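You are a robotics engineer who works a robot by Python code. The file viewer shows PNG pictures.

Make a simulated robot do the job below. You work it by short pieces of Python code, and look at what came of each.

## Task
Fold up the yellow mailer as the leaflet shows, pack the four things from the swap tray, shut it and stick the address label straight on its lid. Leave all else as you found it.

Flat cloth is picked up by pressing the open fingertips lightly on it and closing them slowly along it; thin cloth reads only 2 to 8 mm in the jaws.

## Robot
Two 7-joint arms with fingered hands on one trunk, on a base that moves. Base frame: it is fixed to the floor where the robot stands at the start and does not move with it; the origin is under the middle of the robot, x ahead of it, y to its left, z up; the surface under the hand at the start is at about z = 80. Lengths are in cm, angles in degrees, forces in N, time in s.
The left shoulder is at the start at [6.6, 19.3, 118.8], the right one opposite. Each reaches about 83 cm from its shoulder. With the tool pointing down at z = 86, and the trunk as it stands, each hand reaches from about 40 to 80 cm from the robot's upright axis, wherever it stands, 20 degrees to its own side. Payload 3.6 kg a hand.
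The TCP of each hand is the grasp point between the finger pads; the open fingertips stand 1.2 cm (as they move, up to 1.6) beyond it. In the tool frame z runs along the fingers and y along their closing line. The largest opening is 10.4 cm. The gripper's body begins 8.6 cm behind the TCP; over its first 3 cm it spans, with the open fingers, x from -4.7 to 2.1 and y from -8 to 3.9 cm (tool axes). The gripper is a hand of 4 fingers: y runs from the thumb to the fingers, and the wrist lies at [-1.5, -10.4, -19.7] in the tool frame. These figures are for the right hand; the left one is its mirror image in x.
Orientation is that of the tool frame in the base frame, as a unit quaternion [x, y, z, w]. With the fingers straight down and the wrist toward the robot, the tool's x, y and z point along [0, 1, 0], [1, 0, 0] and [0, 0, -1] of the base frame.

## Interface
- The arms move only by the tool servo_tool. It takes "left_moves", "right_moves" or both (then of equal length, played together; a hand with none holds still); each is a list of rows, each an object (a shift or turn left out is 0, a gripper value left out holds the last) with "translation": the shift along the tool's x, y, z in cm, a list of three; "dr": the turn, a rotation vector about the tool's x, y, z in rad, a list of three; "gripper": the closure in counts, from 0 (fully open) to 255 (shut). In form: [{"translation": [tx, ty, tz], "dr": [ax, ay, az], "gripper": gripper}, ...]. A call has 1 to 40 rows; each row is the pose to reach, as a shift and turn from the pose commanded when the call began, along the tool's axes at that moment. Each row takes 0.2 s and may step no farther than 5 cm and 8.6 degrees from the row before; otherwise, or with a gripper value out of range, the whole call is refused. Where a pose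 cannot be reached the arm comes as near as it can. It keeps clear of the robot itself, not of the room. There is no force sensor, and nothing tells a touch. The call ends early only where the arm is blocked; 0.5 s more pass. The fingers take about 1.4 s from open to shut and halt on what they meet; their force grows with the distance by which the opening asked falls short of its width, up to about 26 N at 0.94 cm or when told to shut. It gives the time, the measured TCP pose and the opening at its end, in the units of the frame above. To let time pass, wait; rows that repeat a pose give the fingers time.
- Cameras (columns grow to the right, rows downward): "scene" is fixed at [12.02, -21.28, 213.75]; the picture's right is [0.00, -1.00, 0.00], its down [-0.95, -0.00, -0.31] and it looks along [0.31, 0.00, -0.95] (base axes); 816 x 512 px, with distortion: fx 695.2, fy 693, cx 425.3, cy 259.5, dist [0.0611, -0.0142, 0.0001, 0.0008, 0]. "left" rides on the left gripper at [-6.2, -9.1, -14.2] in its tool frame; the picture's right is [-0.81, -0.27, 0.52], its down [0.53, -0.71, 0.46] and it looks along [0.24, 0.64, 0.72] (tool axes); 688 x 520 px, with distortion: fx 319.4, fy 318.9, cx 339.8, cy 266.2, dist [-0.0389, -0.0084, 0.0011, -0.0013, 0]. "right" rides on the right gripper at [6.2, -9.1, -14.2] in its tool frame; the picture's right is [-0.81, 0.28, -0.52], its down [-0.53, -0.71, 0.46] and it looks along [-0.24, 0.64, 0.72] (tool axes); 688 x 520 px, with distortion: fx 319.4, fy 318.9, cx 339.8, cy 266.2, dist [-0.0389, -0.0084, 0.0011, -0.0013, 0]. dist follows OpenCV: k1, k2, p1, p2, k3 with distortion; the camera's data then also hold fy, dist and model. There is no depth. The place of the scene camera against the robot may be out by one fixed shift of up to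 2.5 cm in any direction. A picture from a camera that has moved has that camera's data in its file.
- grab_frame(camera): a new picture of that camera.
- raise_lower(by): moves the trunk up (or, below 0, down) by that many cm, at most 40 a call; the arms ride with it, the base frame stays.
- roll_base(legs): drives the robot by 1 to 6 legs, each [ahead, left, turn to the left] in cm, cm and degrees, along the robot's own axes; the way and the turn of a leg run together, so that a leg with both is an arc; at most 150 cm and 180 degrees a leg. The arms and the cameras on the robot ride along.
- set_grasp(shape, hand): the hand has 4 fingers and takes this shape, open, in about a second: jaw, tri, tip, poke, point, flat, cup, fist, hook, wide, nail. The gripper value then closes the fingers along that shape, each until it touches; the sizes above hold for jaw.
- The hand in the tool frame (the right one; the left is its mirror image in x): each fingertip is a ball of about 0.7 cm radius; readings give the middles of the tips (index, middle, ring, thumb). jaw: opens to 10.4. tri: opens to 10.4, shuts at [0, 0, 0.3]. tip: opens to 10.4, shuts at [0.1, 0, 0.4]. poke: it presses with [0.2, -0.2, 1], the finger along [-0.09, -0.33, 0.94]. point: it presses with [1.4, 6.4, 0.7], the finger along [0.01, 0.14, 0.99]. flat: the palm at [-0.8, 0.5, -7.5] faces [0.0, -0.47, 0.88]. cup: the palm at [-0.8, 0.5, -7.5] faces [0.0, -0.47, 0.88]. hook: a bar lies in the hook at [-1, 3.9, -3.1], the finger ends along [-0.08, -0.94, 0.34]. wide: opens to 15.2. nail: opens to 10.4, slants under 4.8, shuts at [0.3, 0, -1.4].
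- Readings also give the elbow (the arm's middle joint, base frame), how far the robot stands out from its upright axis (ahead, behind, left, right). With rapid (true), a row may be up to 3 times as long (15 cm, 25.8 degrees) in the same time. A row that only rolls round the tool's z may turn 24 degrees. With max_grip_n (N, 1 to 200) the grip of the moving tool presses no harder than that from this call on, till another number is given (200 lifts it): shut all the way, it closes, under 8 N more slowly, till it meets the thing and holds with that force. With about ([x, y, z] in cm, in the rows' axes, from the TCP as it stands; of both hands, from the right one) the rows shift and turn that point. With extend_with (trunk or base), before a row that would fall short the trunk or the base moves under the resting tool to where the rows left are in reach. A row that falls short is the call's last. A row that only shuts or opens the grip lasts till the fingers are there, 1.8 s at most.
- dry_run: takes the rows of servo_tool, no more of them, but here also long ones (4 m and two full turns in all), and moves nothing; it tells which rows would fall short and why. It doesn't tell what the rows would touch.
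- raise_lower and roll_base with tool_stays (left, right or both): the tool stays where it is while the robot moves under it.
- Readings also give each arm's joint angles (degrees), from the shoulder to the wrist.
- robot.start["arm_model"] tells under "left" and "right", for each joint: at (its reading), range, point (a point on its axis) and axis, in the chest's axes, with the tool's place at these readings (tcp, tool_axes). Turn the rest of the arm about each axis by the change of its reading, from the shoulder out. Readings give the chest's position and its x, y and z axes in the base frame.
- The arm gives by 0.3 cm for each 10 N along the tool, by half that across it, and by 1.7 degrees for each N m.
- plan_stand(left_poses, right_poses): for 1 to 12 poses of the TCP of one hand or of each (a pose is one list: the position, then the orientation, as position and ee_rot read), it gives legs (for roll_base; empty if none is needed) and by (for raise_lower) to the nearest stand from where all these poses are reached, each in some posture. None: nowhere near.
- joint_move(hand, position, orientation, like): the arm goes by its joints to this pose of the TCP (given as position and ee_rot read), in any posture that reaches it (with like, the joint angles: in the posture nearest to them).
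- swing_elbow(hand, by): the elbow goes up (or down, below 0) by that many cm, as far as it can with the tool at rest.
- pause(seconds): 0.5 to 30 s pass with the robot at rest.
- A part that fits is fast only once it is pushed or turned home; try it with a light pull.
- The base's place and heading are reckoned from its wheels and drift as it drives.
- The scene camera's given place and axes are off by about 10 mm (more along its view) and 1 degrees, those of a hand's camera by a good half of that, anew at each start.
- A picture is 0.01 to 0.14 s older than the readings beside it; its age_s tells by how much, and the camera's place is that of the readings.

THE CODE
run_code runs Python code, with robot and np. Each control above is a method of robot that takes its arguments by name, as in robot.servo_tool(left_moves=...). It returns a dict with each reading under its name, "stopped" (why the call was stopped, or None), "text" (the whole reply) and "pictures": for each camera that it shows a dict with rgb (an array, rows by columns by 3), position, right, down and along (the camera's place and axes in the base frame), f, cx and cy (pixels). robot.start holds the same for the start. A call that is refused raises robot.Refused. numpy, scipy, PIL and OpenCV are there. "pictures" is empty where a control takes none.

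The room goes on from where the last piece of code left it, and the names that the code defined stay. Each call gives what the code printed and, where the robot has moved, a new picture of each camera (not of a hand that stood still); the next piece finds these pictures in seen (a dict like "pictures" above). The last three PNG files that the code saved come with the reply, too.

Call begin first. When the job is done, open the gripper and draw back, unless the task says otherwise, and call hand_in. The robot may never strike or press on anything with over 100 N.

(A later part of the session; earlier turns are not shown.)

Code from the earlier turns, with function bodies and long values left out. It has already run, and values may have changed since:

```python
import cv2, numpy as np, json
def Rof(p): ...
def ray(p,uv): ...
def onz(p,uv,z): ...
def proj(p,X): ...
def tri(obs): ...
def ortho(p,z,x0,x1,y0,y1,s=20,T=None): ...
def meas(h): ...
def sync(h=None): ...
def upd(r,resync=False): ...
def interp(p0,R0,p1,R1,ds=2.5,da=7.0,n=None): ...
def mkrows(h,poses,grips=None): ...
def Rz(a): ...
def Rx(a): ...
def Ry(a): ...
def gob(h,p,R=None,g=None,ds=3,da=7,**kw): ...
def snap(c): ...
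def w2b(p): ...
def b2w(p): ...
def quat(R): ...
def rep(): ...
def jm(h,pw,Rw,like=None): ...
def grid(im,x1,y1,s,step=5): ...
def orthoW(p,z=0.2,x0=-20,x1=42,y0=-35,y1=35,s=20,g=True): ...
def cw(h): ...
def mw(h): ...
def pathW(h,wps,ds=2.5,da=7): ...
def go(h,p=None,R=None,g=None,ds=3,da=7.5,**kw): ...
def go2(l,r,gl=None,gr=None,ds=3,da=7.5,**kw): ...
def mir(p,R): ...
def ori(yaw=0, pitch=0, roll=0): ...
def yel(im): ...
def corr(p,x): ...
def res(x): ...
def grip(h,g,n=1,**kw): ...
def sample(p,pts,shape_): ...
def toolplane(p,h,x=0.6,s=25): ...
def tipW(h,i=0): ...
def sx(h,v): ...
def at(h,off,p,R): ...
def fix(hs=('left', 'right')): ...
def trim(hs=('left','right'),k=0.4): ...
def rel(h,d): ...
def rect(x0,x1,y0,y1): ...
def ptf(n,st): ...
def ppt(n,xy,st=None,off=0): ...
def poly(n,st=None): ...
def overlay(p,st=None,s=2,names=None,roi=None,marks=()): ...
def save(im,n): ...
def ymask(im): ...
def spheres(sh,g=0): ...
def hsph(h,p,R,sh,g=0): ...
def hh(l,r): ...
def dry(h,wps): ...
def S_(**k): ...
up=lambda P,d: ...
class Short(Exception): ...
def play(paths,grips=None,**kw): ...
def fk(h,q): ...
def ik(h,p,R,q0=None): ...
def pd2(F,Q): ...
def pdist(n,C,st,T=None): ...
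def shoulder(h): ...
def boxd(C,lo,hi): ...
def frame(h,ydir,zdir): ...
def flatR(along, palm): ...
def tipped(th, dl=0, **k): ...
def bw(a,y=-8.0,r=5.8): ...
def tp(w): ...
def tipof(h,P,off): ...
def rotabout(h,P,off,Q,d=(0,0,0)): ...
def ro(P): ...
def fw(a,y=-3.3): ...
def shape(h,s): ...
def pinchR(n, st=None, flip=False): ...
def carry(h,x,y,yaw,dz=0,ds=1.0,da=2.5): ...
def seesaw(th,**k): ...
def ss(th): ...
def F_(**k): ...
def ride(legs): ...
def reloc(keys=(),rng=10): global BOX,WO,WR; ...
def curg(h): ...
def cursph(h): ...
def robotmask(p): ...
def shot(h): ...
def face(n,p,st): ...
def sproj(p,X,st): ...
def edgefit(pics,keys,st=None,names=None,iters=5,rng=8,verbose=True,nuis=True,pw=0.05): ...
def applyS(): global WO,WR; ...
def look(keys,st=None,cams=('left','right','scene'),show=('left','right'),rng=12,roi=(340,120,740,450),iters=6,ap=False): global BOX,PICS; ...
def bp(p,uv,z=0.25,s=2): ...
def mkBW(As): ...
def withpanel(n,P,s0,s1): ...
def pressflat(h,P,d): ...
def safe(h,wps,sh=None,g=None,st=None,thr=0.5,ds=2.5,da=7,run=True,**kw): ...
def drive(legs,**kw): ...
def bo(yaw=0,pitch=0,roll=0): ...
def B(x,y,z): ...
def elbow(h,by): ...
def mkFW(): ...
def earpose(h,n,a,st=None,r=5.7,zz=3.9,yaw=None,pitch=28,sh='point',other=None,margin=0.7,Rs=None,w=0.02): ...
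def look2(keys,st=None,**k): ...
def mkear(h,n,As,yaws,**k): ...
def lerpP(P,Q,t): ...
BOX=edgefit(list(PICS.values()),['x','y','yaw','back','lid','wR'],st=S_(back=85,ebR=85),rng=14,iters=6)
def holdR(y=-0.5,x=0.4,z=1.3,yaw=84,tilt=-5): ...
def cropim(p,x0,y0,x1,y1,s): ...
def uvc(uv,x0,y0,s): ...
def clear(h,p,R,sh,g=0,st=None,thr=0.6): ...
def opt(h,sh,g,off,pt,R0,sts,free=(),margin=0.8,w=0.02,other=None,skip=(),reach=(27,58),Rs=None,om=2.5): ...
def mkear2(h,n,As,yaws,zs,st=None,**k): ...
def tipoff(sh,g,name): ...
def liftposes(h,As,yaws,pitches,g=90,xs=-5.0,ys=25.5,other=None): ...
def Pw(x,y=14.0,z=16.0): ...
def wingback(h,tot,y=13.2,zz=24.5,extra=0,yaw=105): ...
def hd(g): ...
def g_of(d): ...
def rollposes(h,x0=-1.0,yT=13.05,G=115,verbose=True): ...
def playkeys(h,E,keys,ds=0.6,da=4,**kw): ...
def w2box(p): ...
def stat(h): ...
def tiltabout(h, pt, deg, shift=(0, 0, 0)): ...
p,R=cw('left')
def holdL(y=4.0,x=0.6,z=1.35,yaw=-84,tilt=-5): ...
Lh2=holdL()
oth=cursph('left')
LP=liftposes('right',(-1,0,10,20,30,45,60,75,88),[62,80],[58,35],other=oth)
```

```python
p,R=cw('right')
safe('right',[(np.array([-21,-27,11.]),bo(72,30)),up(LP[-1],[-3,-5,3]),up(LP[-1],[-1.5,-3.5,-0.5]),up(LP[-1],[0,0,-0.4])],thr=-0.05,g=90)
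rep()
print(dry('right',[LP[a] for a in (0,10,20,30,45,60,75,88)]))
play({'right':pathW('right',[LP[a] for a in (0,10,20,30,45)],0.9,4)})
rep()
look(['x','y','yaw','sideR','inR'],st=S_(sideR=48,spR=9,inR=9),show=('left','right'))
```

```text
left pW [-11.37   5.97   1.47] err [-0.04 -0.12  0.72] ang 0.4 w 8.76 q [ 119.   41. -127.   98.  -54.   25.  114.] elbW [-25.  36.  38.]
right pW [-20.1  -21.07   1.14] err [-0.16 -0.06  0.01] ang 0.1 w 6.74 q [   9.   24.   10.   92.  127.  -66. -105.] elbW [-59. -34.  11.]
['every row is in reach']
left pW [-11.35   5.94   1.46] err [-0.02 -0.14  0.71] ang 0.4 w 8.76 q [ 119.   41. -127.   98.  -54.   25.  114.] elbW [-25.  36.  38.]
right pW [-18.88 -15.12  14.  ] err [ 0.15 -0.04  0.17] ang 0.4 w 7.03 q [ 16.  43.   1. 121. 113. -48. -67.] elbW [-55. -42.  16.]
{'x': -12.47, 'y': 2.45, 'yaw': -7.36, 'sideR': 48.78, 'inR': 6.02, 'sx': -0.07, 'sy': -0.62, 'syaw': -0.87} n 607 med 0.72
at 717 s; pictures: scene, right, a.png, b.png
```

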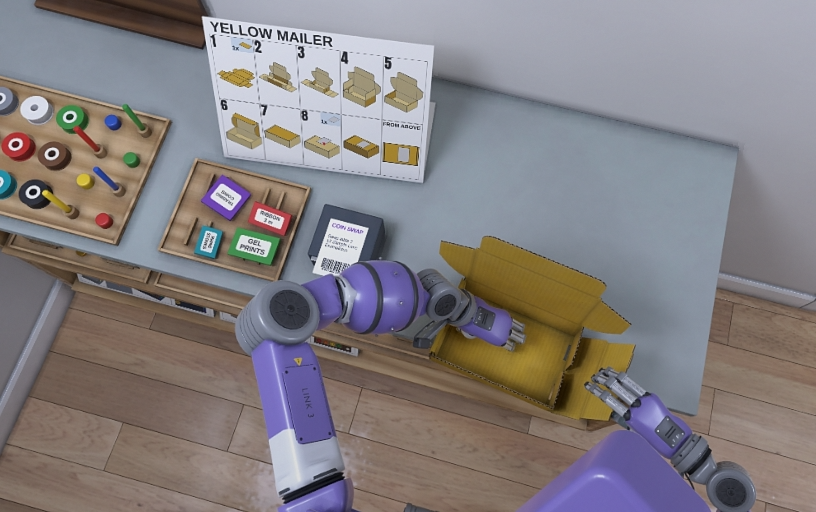

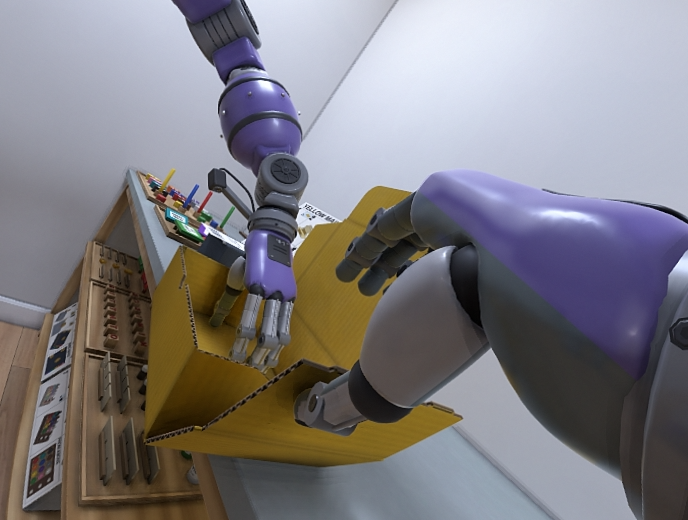

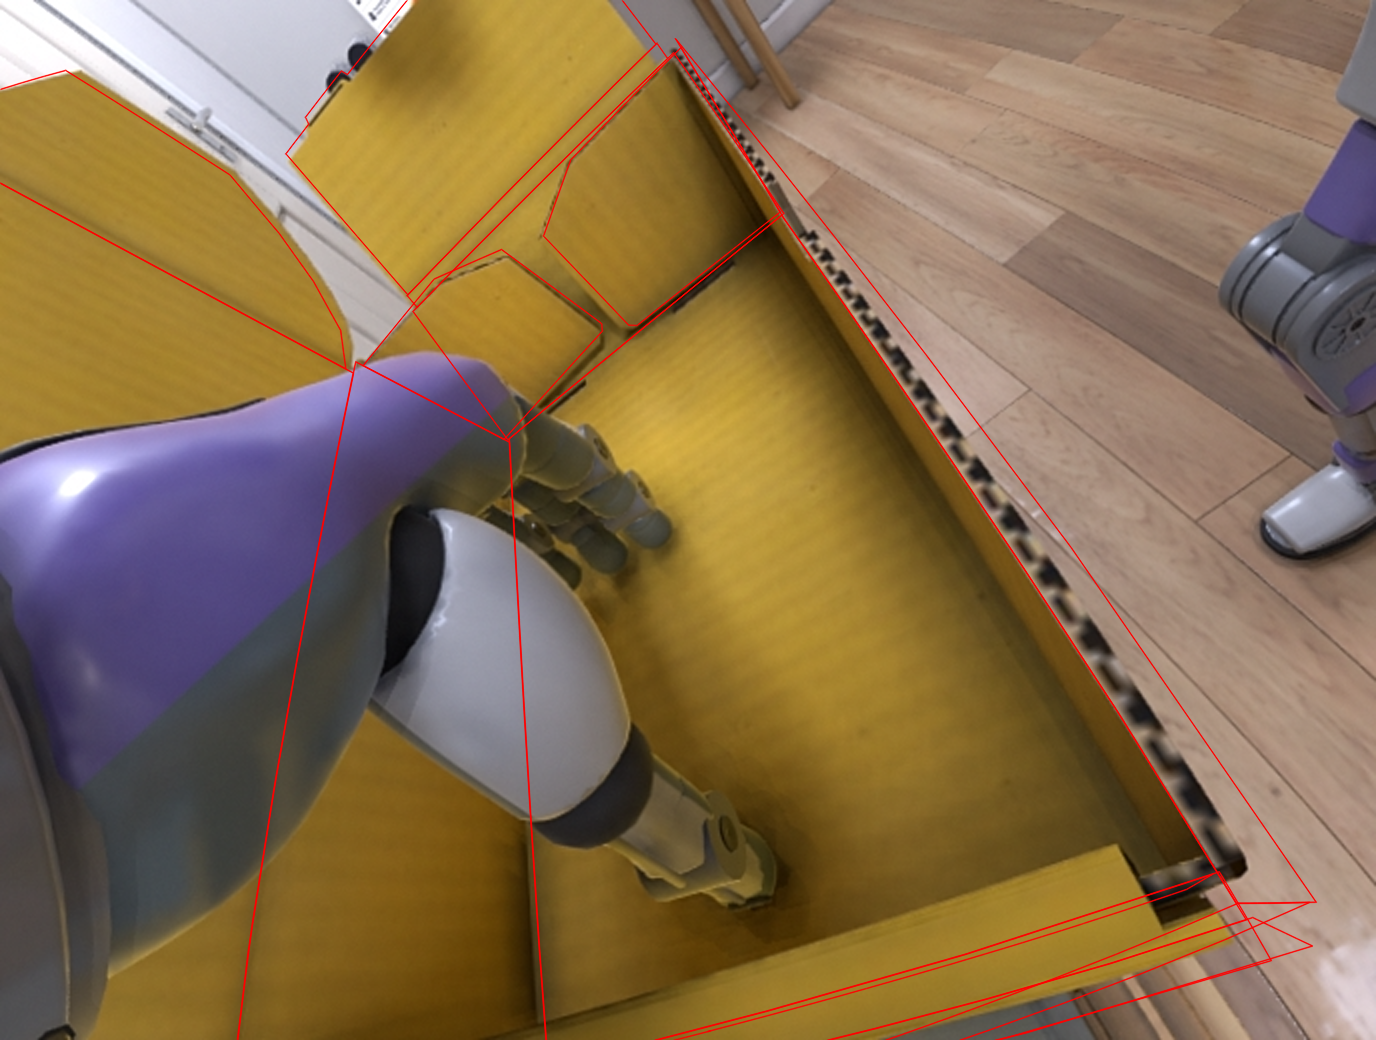

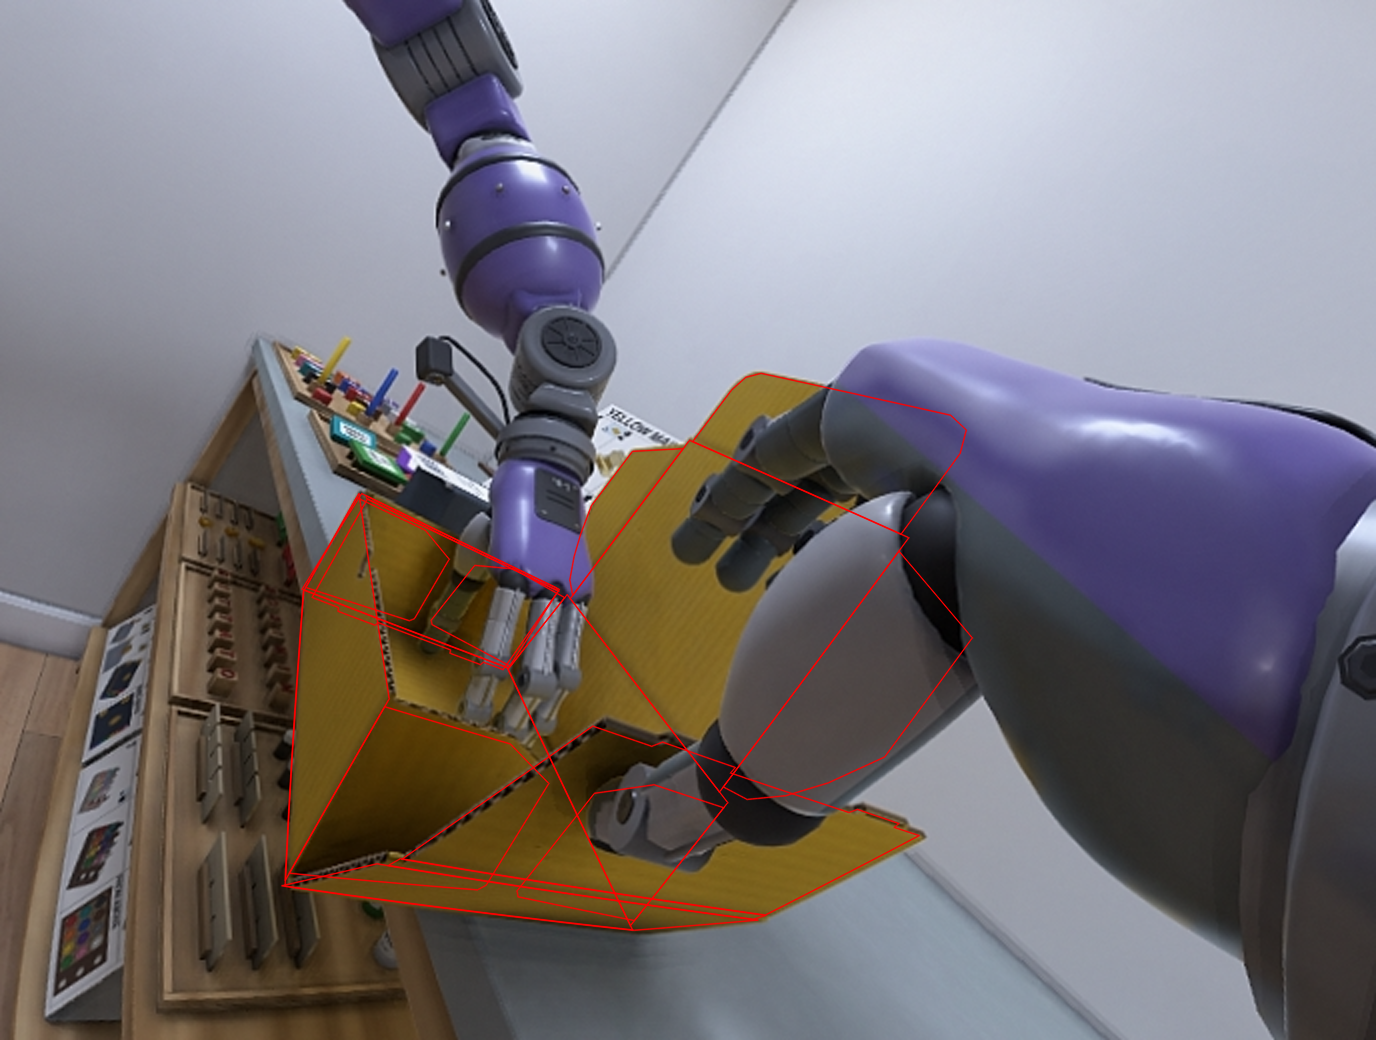

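```python
BOX.update(x=-12.38,y=2.1,yaw=-8.1)
play({'right':pathW('right',[LP[60]],0.8,4)});c1=shot('left')
play({'right':pathW('right',[lerpP(LP[60],LP[75],.6)],0.8,4)});c2=shot('left')
save(cropim(c1,0,0,380,260,3),'a');save(cropim(c2,0,0,380,260,3),'b')
```

```text
at 719 s; pictures: scene, right, a.png, b.png
```

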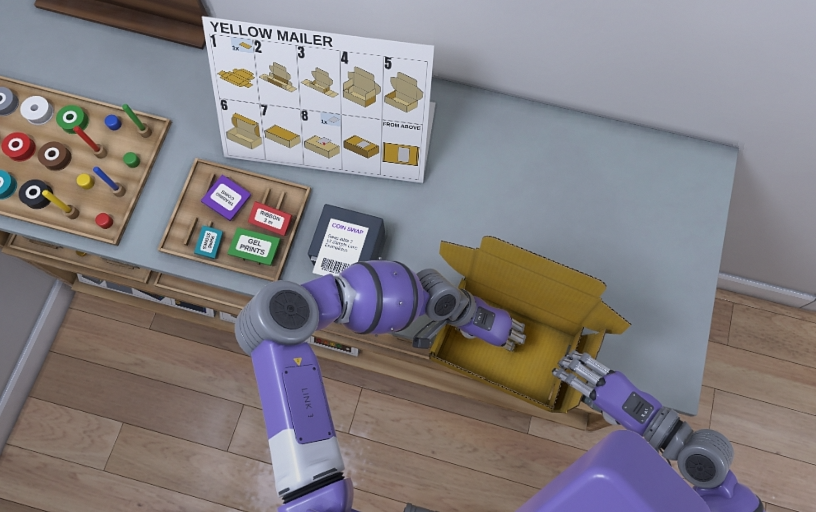

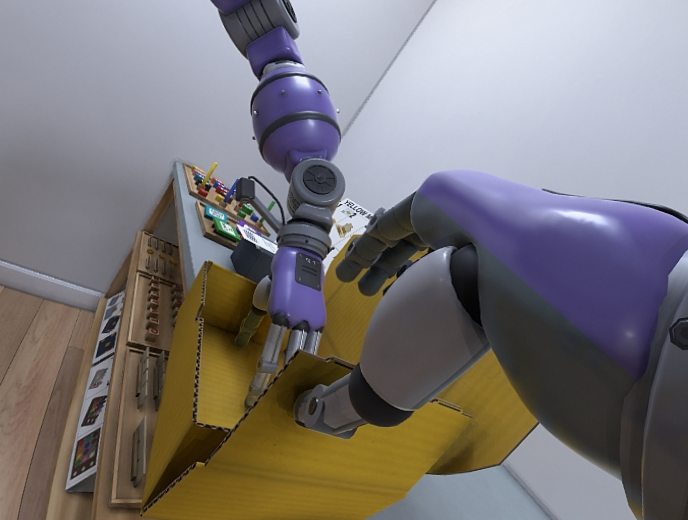

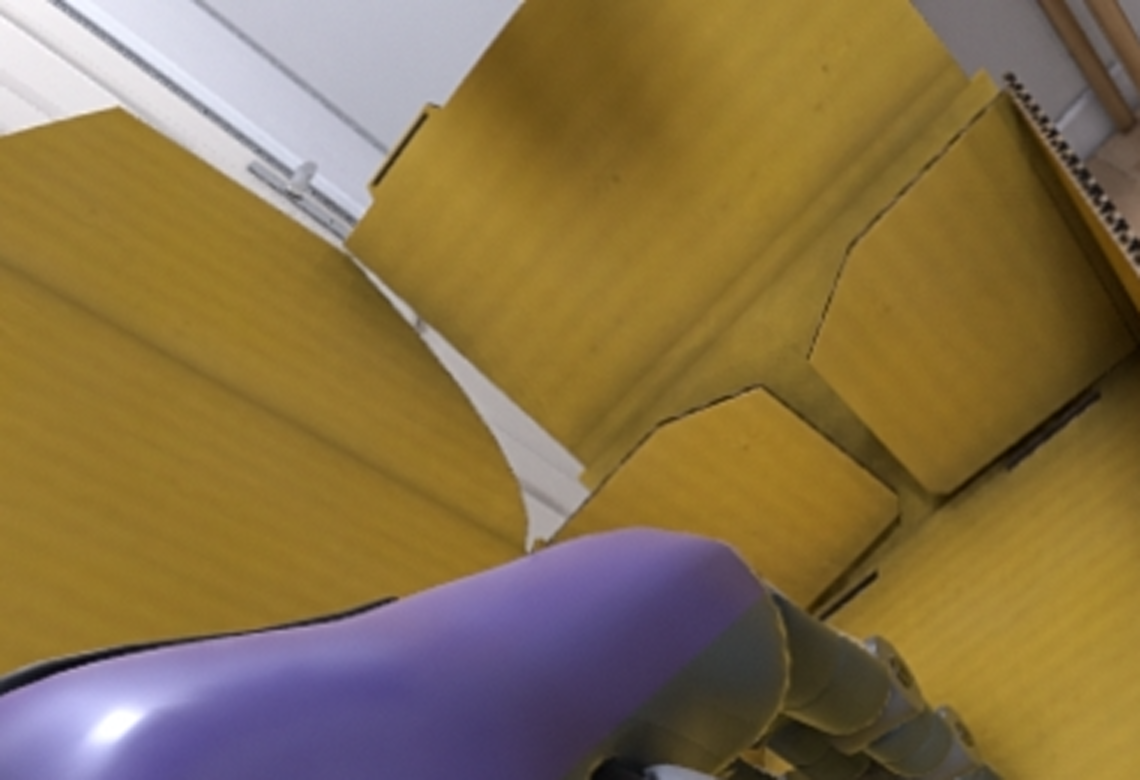

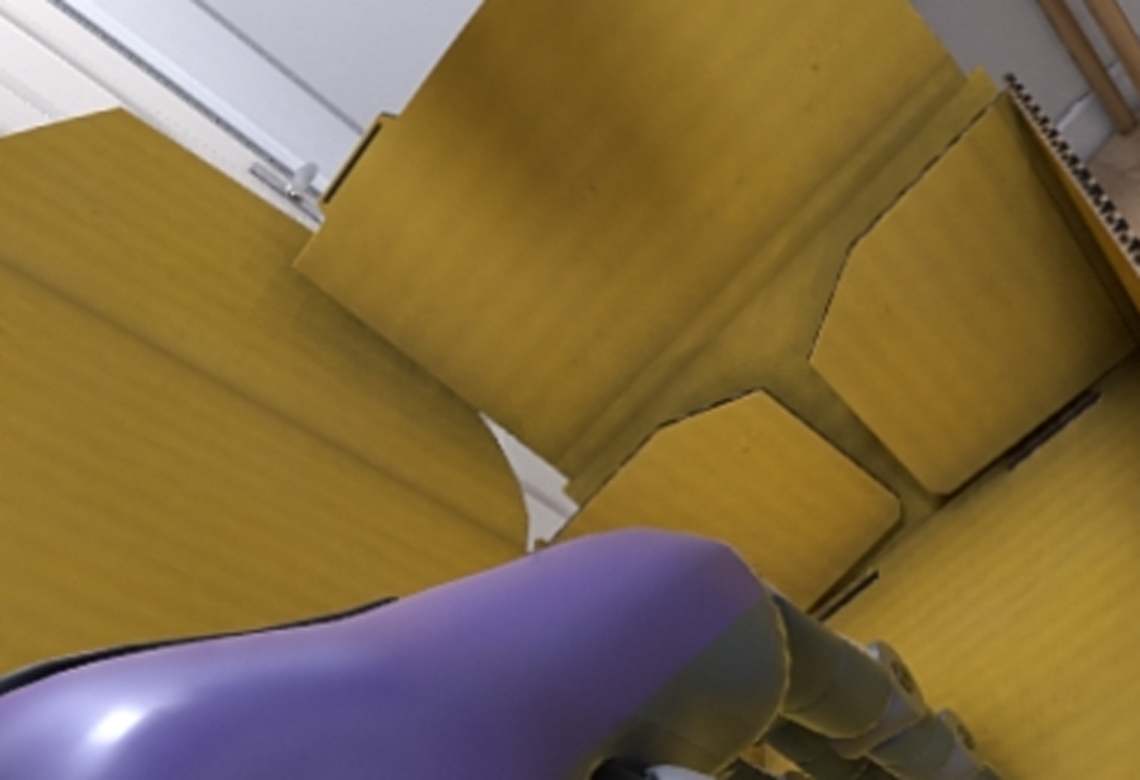

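```python
play({'right':pathW('right',[LP[75],LP[88]],0.8,4)})
play({'right':pathW('right',[LP[a] for a in (75,60,45)]+[up(LP[45],[-0.5,-5,0])],1.2,4)})
look(['sideR','inR','back'],st=S_(sideR=58,spR=0,inR=0),show=('right','left'))
BOX.update(inR=0)
RP=rollposes('right')
```

```text
{'sideR': 62.87, 'inR': -16.23, 'back': 83.75, 'sx': -0.16, 'sy': -0.09, 'syaw': -0.35} n 601 med 0.97
45 F [-1.   -8.87 12.14] T [ -1.   -13.05   6.48] pitch 54 g 115
65 F [-1.   -7.53 10.83] T [ -1.   -13.05   6.47] pitch 38 g 115
90 F [-1.   -6.59  8.71] T [ -1.   -13.05   5.92] pitch 23 g 115
110 F [-1.   -6.53  6.86] T [ -1.   -13.05   4.22] pitch 22 g 115
125 F [-1.   -6.89  5.53] T [ -1.   -13.05   4.4 ] pitch 10 g 134
140 F [-1.   -7.57  4.34] T [ -1.   -13.05   3.9 ] pitch 5 g 152
152 F [-1.   -8.39  3.67] T [ -1.   -13.05   3.5 ] pitch 2 g 171
162 F [-1.   -9.14  3.27] T [ -1.   -13.05   3.2 ] pitch 1 g 189
171 F [-1.   -9.84  3.03] T [ -1.   -13.05   3.  ] pitch 1 g 205
180 F [ -1.   -10.55   2.9 ] T [ -1.   -13.05   3.  ] pitch -2 g 222
a0 [-16.97 -20.13   6.26] (array([ 25.,  30.,   3.,  84., 130., -79., -97.]), 0.0) [] hands 18.5
a1 [-16.79 -18.88   7.07] (array([ 25.,  31.,   0.,  87., 131., -75., -97.]), 0.0) ['inR:idx -0.4'] hands 17.5
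a2 [-16.31 -15.95   8.86] (array([ 27.,  29.,  -1.,  91., 128., -73., -92.]), 0.0) ['inR:idxT -0.1'] hands 15.2
a3 [-15.82 -13.41   9.7 ] (array([ 30.,  29.,  -5.,  92., 126., -72., -89.]), 0.0) ['inR:idxT -0.0'] hands 12.8
a4 [-15.32 -10.92  10.04] (array([ 35.,  28.,  -9.,  92., 123., -73., -86.]), 0.0) ['inR:idxT 0.0'] hands 10.4
45 [-14.95  -8.86   9.5 ] (array([ 38.,  28., -13.,  93., 118., -71., -83.]), 0.0) ['sideR:thbT 0.2', 'inR:midT -0.0'] hands 8.0
65 [-14.85  -8.14   8.9 ] (array([ 42.,  32., -19., 101., 104., -67., -68.]), 0.0) ['sideR:thbT 0.2', 'inR:midT -0.0'] hands 6.4
90 [-14.77  -7.6    7.61] (array([ 48.,  32., -24., 105.,  87., -71., -54.]), 0.0) ['sideR:thbT 0.2', 'inR:idxT -0.0'] hands 4.8
110 [-14.77  -7.57   5.84] (array([ 47.,  31., -25., 104.,  85., -71., -55.]), 0.0) ['sideR:thbT 0.2', 'inR:idxT -0.0'] hands 4.2
125 [-14.78  -7.68   5.29] (array([ 52.,  29., -29., 106.,  74., -78., -45.]), 0.0) ['sideR:thbT 0.2', 'inR:midT 0.0'] hands 3.8
140 [-14.82  -7.98   4.43] (array([ 53.,  28., -31., 106.,  69., -82., -43.]), 0.0) ['sideR:thbT 0.2', 'inR:idxT -0.0'] hands 4.0
152 [-14.88  -8.36   3.88] (array([ 54.,  28., -31., 106.,  67., -84., -42.]), 0.0) ['sideR:thbT 0.2', 'inR:idxT 0.0'] hands 4.5
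162 [-14.93  -8.72   3.51] (array([ 54.,  28., -32., 106.,  66., -84., -42.]), 0.0) ['sideR:thbT 0.2', 'inR:idxT 0.0'] hands 5.1
171 [-14.98  -9.06   3.28] (array([ 53.,  28., -32., 106.,  66., -84., -42.]), 0.0) ['sideR:thbT 0.2', 'inR:ringT 0.0'] hands 5.6
180 [-15.03  -9.39   3.2 ] (array([ 54.,  27., -33., 106.,  64., -86., -41.]), 0.0) ['efR:idxT 0.2', 'sideR:thbT 0.2', 'inR:ringT 0.0'] hands 6.1
at 725 s; pictures: scene, right, a.png, b.png
```

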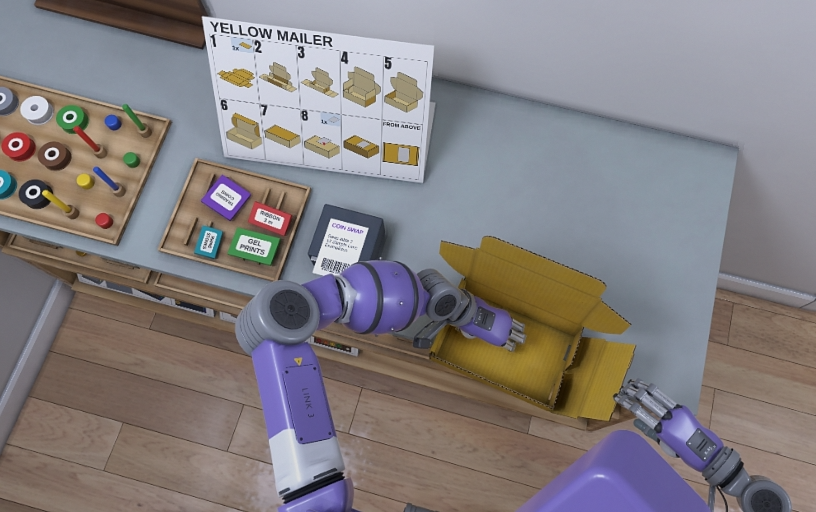

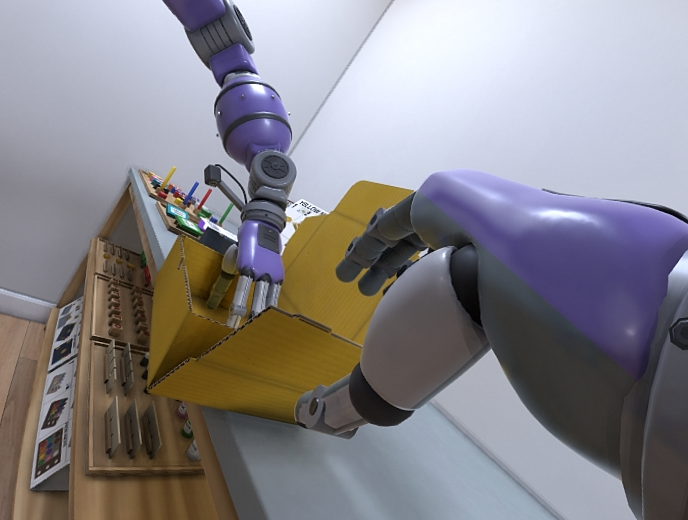

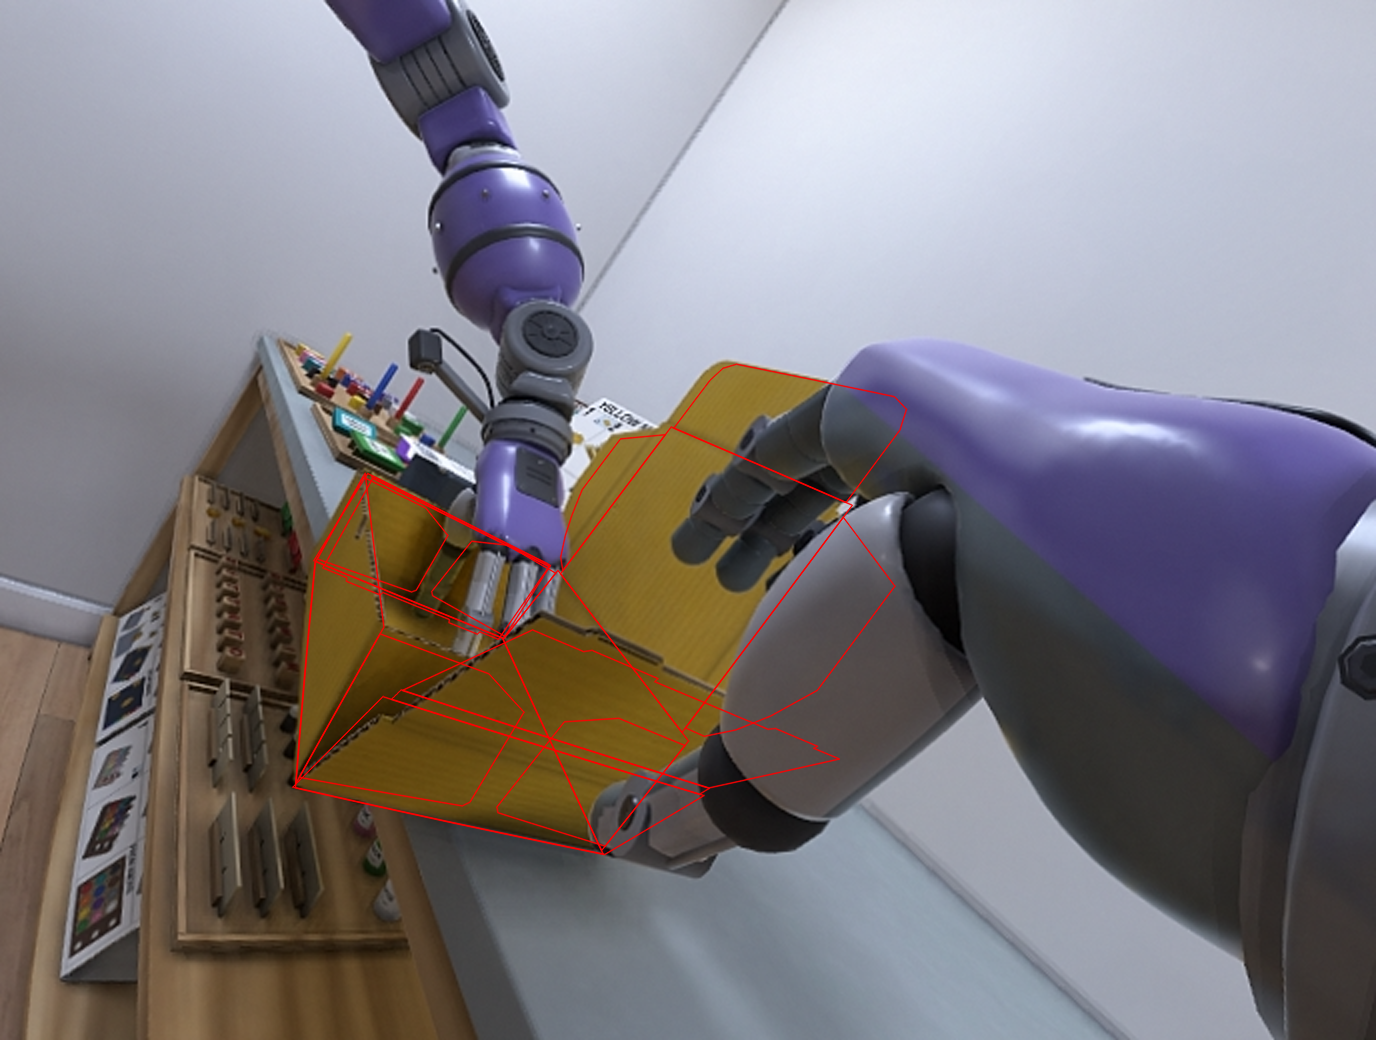

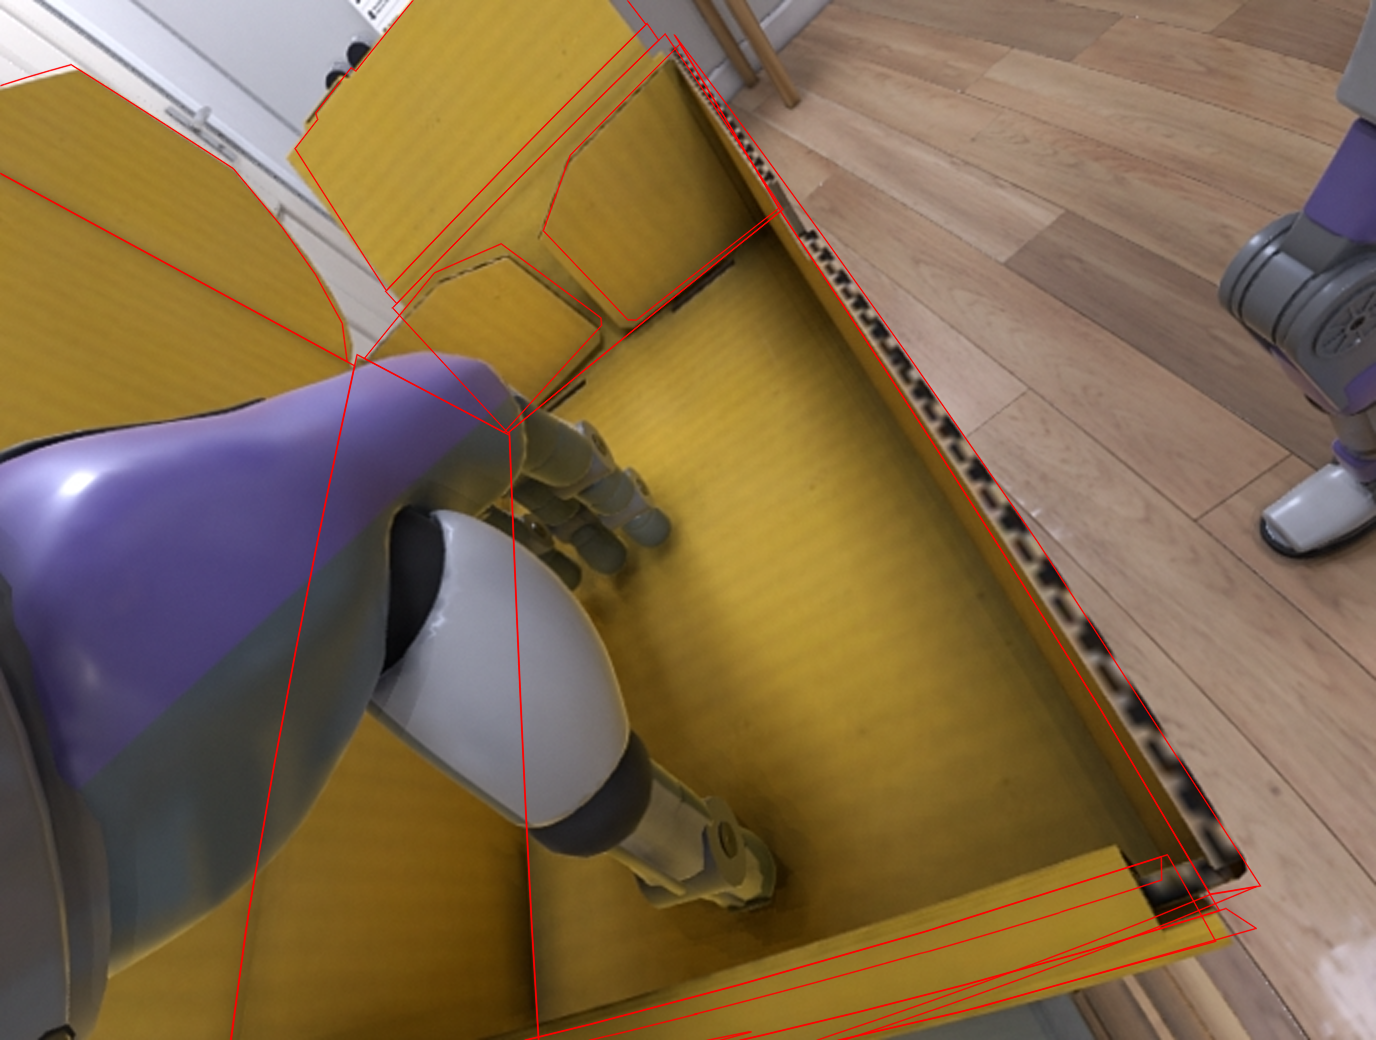

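```python
BOX.update(sideR=57,spR=0,inR=0)
P0=RP['a0'][0]
p,R=cw('right')
safe('right',[(p+[0,-5,0],R),up(P0,[-1,-3,1]),P0],g=115)
print(dry('right',[RP[k][0] for k in RP]))
play({'right':pathW('right',[RP[k][0] for k in ('a1','a2','a3','a4',45,65)],0.8,4)})
stat('right');c1=shot('left')
playkeys('right',RP,(90,110,125))
stat('right');rep()
PICS={c:shot(c) for c in ('left','right')}
s=S_(sideR=90,spR=62,inR=63)
save(overlay(PICS['left'],s),'a');save(overlay(PICS['right'],s),'b')
```

```text
['every row is in reach']
w  errbox [-0.01  0.01 -0.01] rot [ 0.1  0.1 -0.2] idx [-1.51 -7.37 10.83] mid [ 0.11 -7.48 10.81] thb [ -1.   -13.23   6.39]
w  errbox [-0.04  0.12  0.08] rot [ 0.2  0.1 -0.5] idx [-1.59 -6.61  5.62] mid [ 0.11 -6.5   5.57] thb [ -1.14 -12.82   4.52]
left pW [-11.32   5.88   1.44] err [ 0.01 -0.21  0.69] ang 0.2 w 8.72 q [ 119.   41. -127.   98.  -54.   25.  115.] elbW [-26.  35.  38.]
right pW [-14.81  -7.55   5.37] err [-0.03  0.13  0.08] ang 0.6 w 5.02 q [ 57.  36. -38. 106.  79. -70. -43.] elbW [-38. -38.  17.]
at 734 s; pictures: scene, right, a.png, b.png
```

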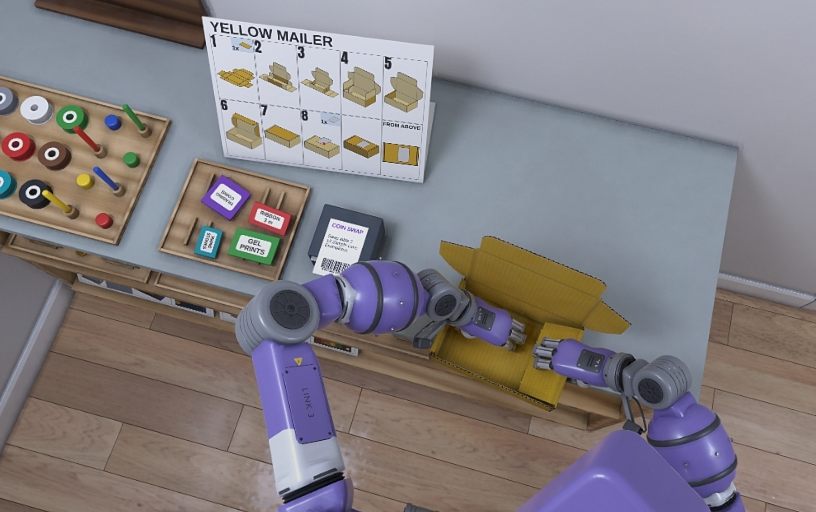

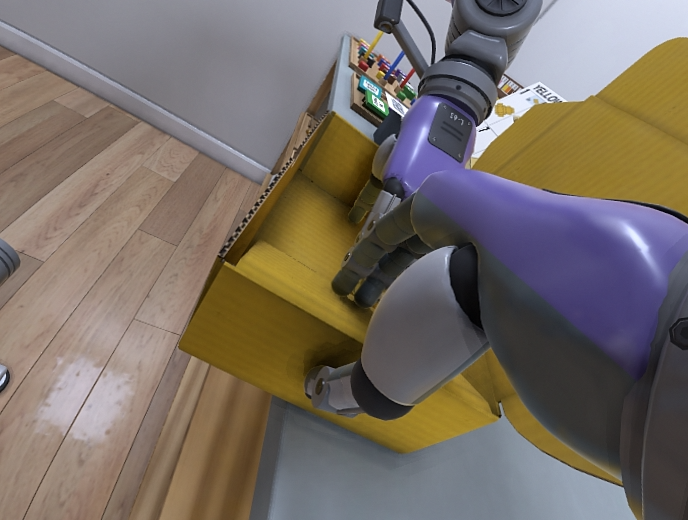

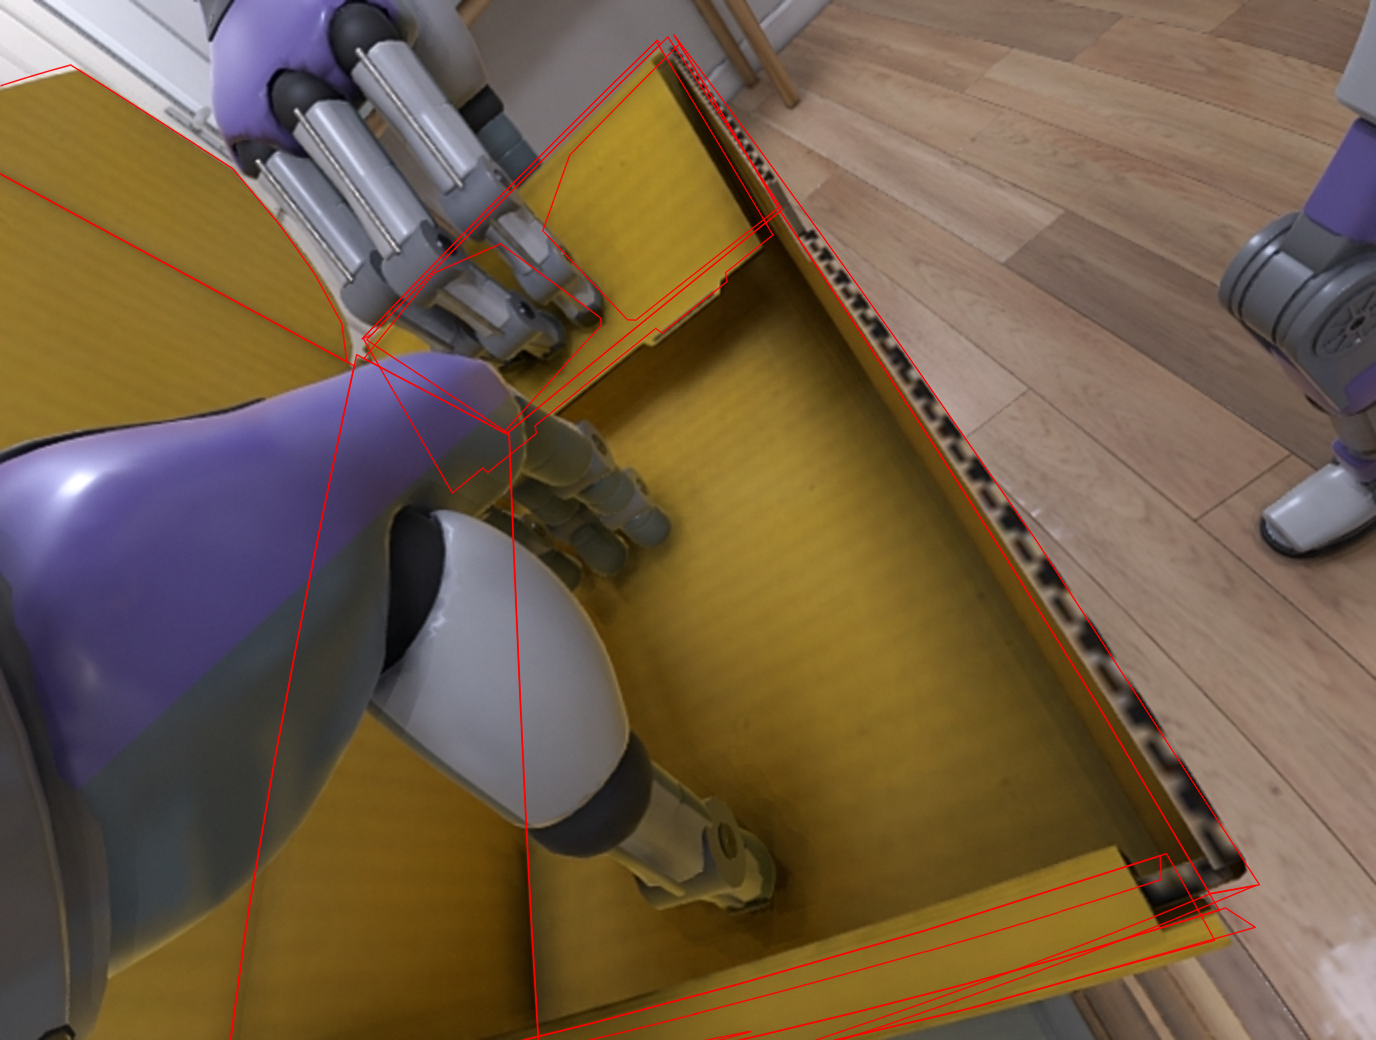

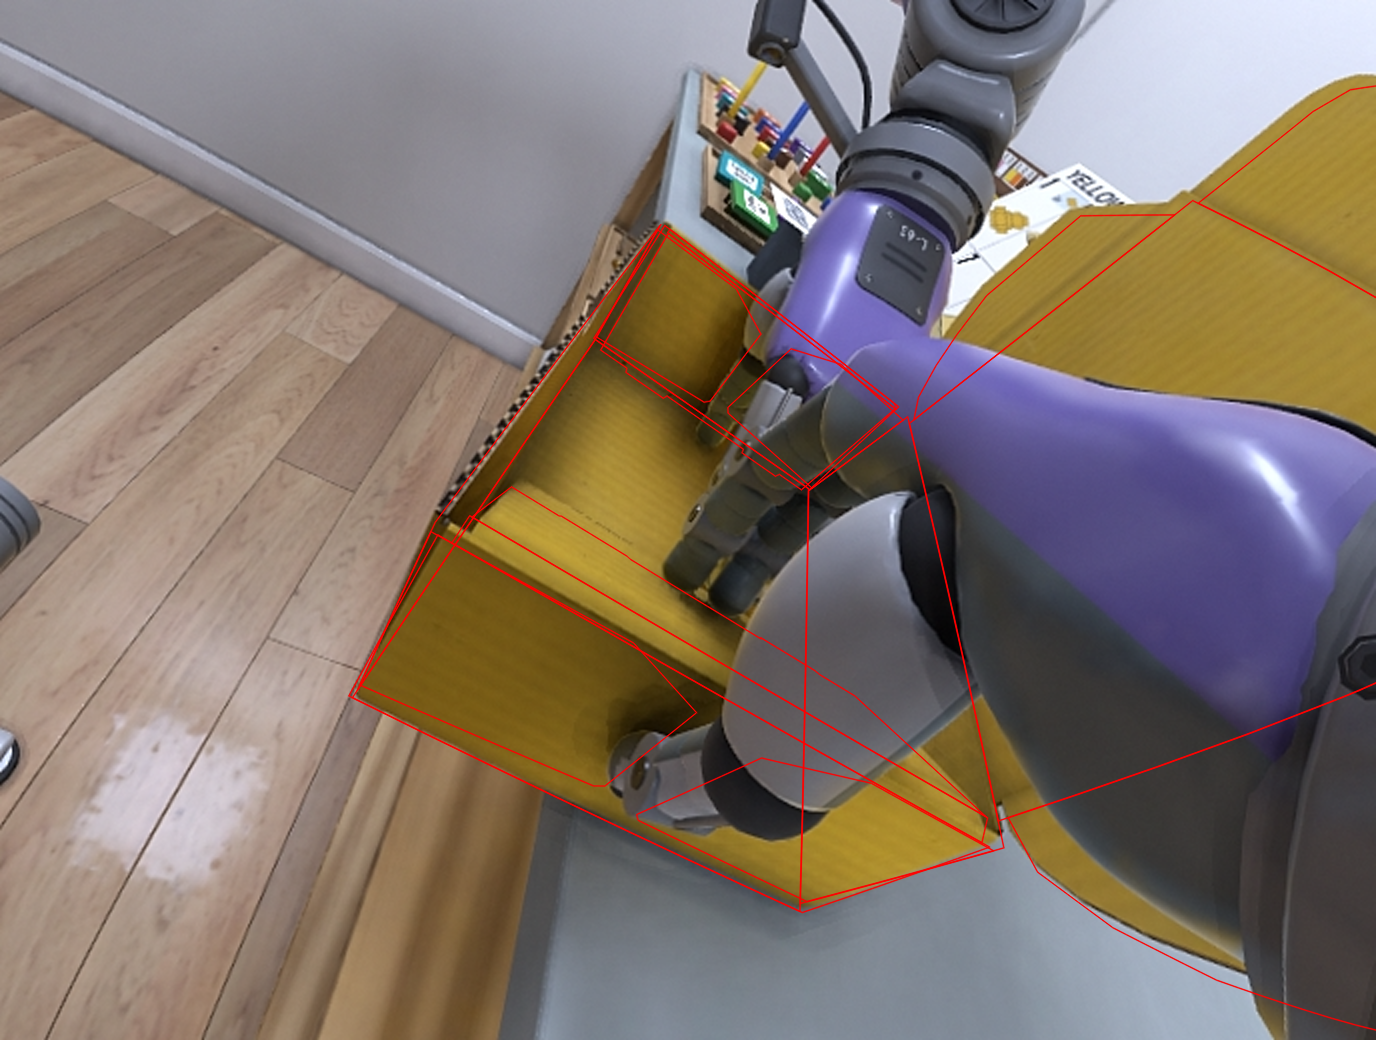

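```python
playkeys('right',RP,(140,152,162),ds=0.35);stat('right')
go('right',*tiltabout('right',tipW('right',3),1.5,(0,-0.15,0.1)),g=210);stat('right')
go('right',*tiltabout('right',tipW('right',3),3,(0,-0.25,0.1)),g=255,da=1.5);stat('right')
go('right',*tiltabout('right',tipW('right',3),3,(0,-0.2,0.05)),da=1.5);stat('right')
rep()
save(cropim(shot('left'),160,0,430,240,5),'b')
```

```text
w  errbox [-0.05  0.19  0.13] rot [ 0.3 -0.1 -0.3] idx [-1.63 -8.56  3.31] mid [ 0.06 -8.43  3.29] thb [ -1.22 -12.82   3.37]
w  errbox [ 0.07  0.13 -0.16] rot [-0.1  0.1 -0.2] idx [-1.58 -9.3   3.25] mid [ 0.21 -9.15  3.21] thb [ -0.99 -12.65   3.27]
w  errbox [ 0.03  0.05 -0.08] rot [-0.   0.  -0.1] idx [-1.67 -9.7   3.58] mid [ 0.14 -9.62  3.52] thb [ -1.05 -12.87   3.45]
w  errbox [ 0.3  -0.12 -0.11] rot [ 0. -0. -0.] idx [ -1.19 -10.74   3.74] mid [  0.41 -10.73   3.69] thb [ -0.8  -12.62   3.64]
left pW [-11.27   5.88   1.51] err [ 0.06 -0.2   0.76] ang 0.6 w 8.72 q [ 119.   41. -126.   98.  -54.   25.  114.] elbW [-26.  36.  38.]
right pW [-14.74  -9.52   3.84] err [ 0.28 -0.16 -0.11] ang 0.1 w 1.24 q [ 56.  38. -39. 105.  79. -70. -45.] elbW [-39. -39.  17.]
at 740 s; pictures: scene, right, b.png
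```

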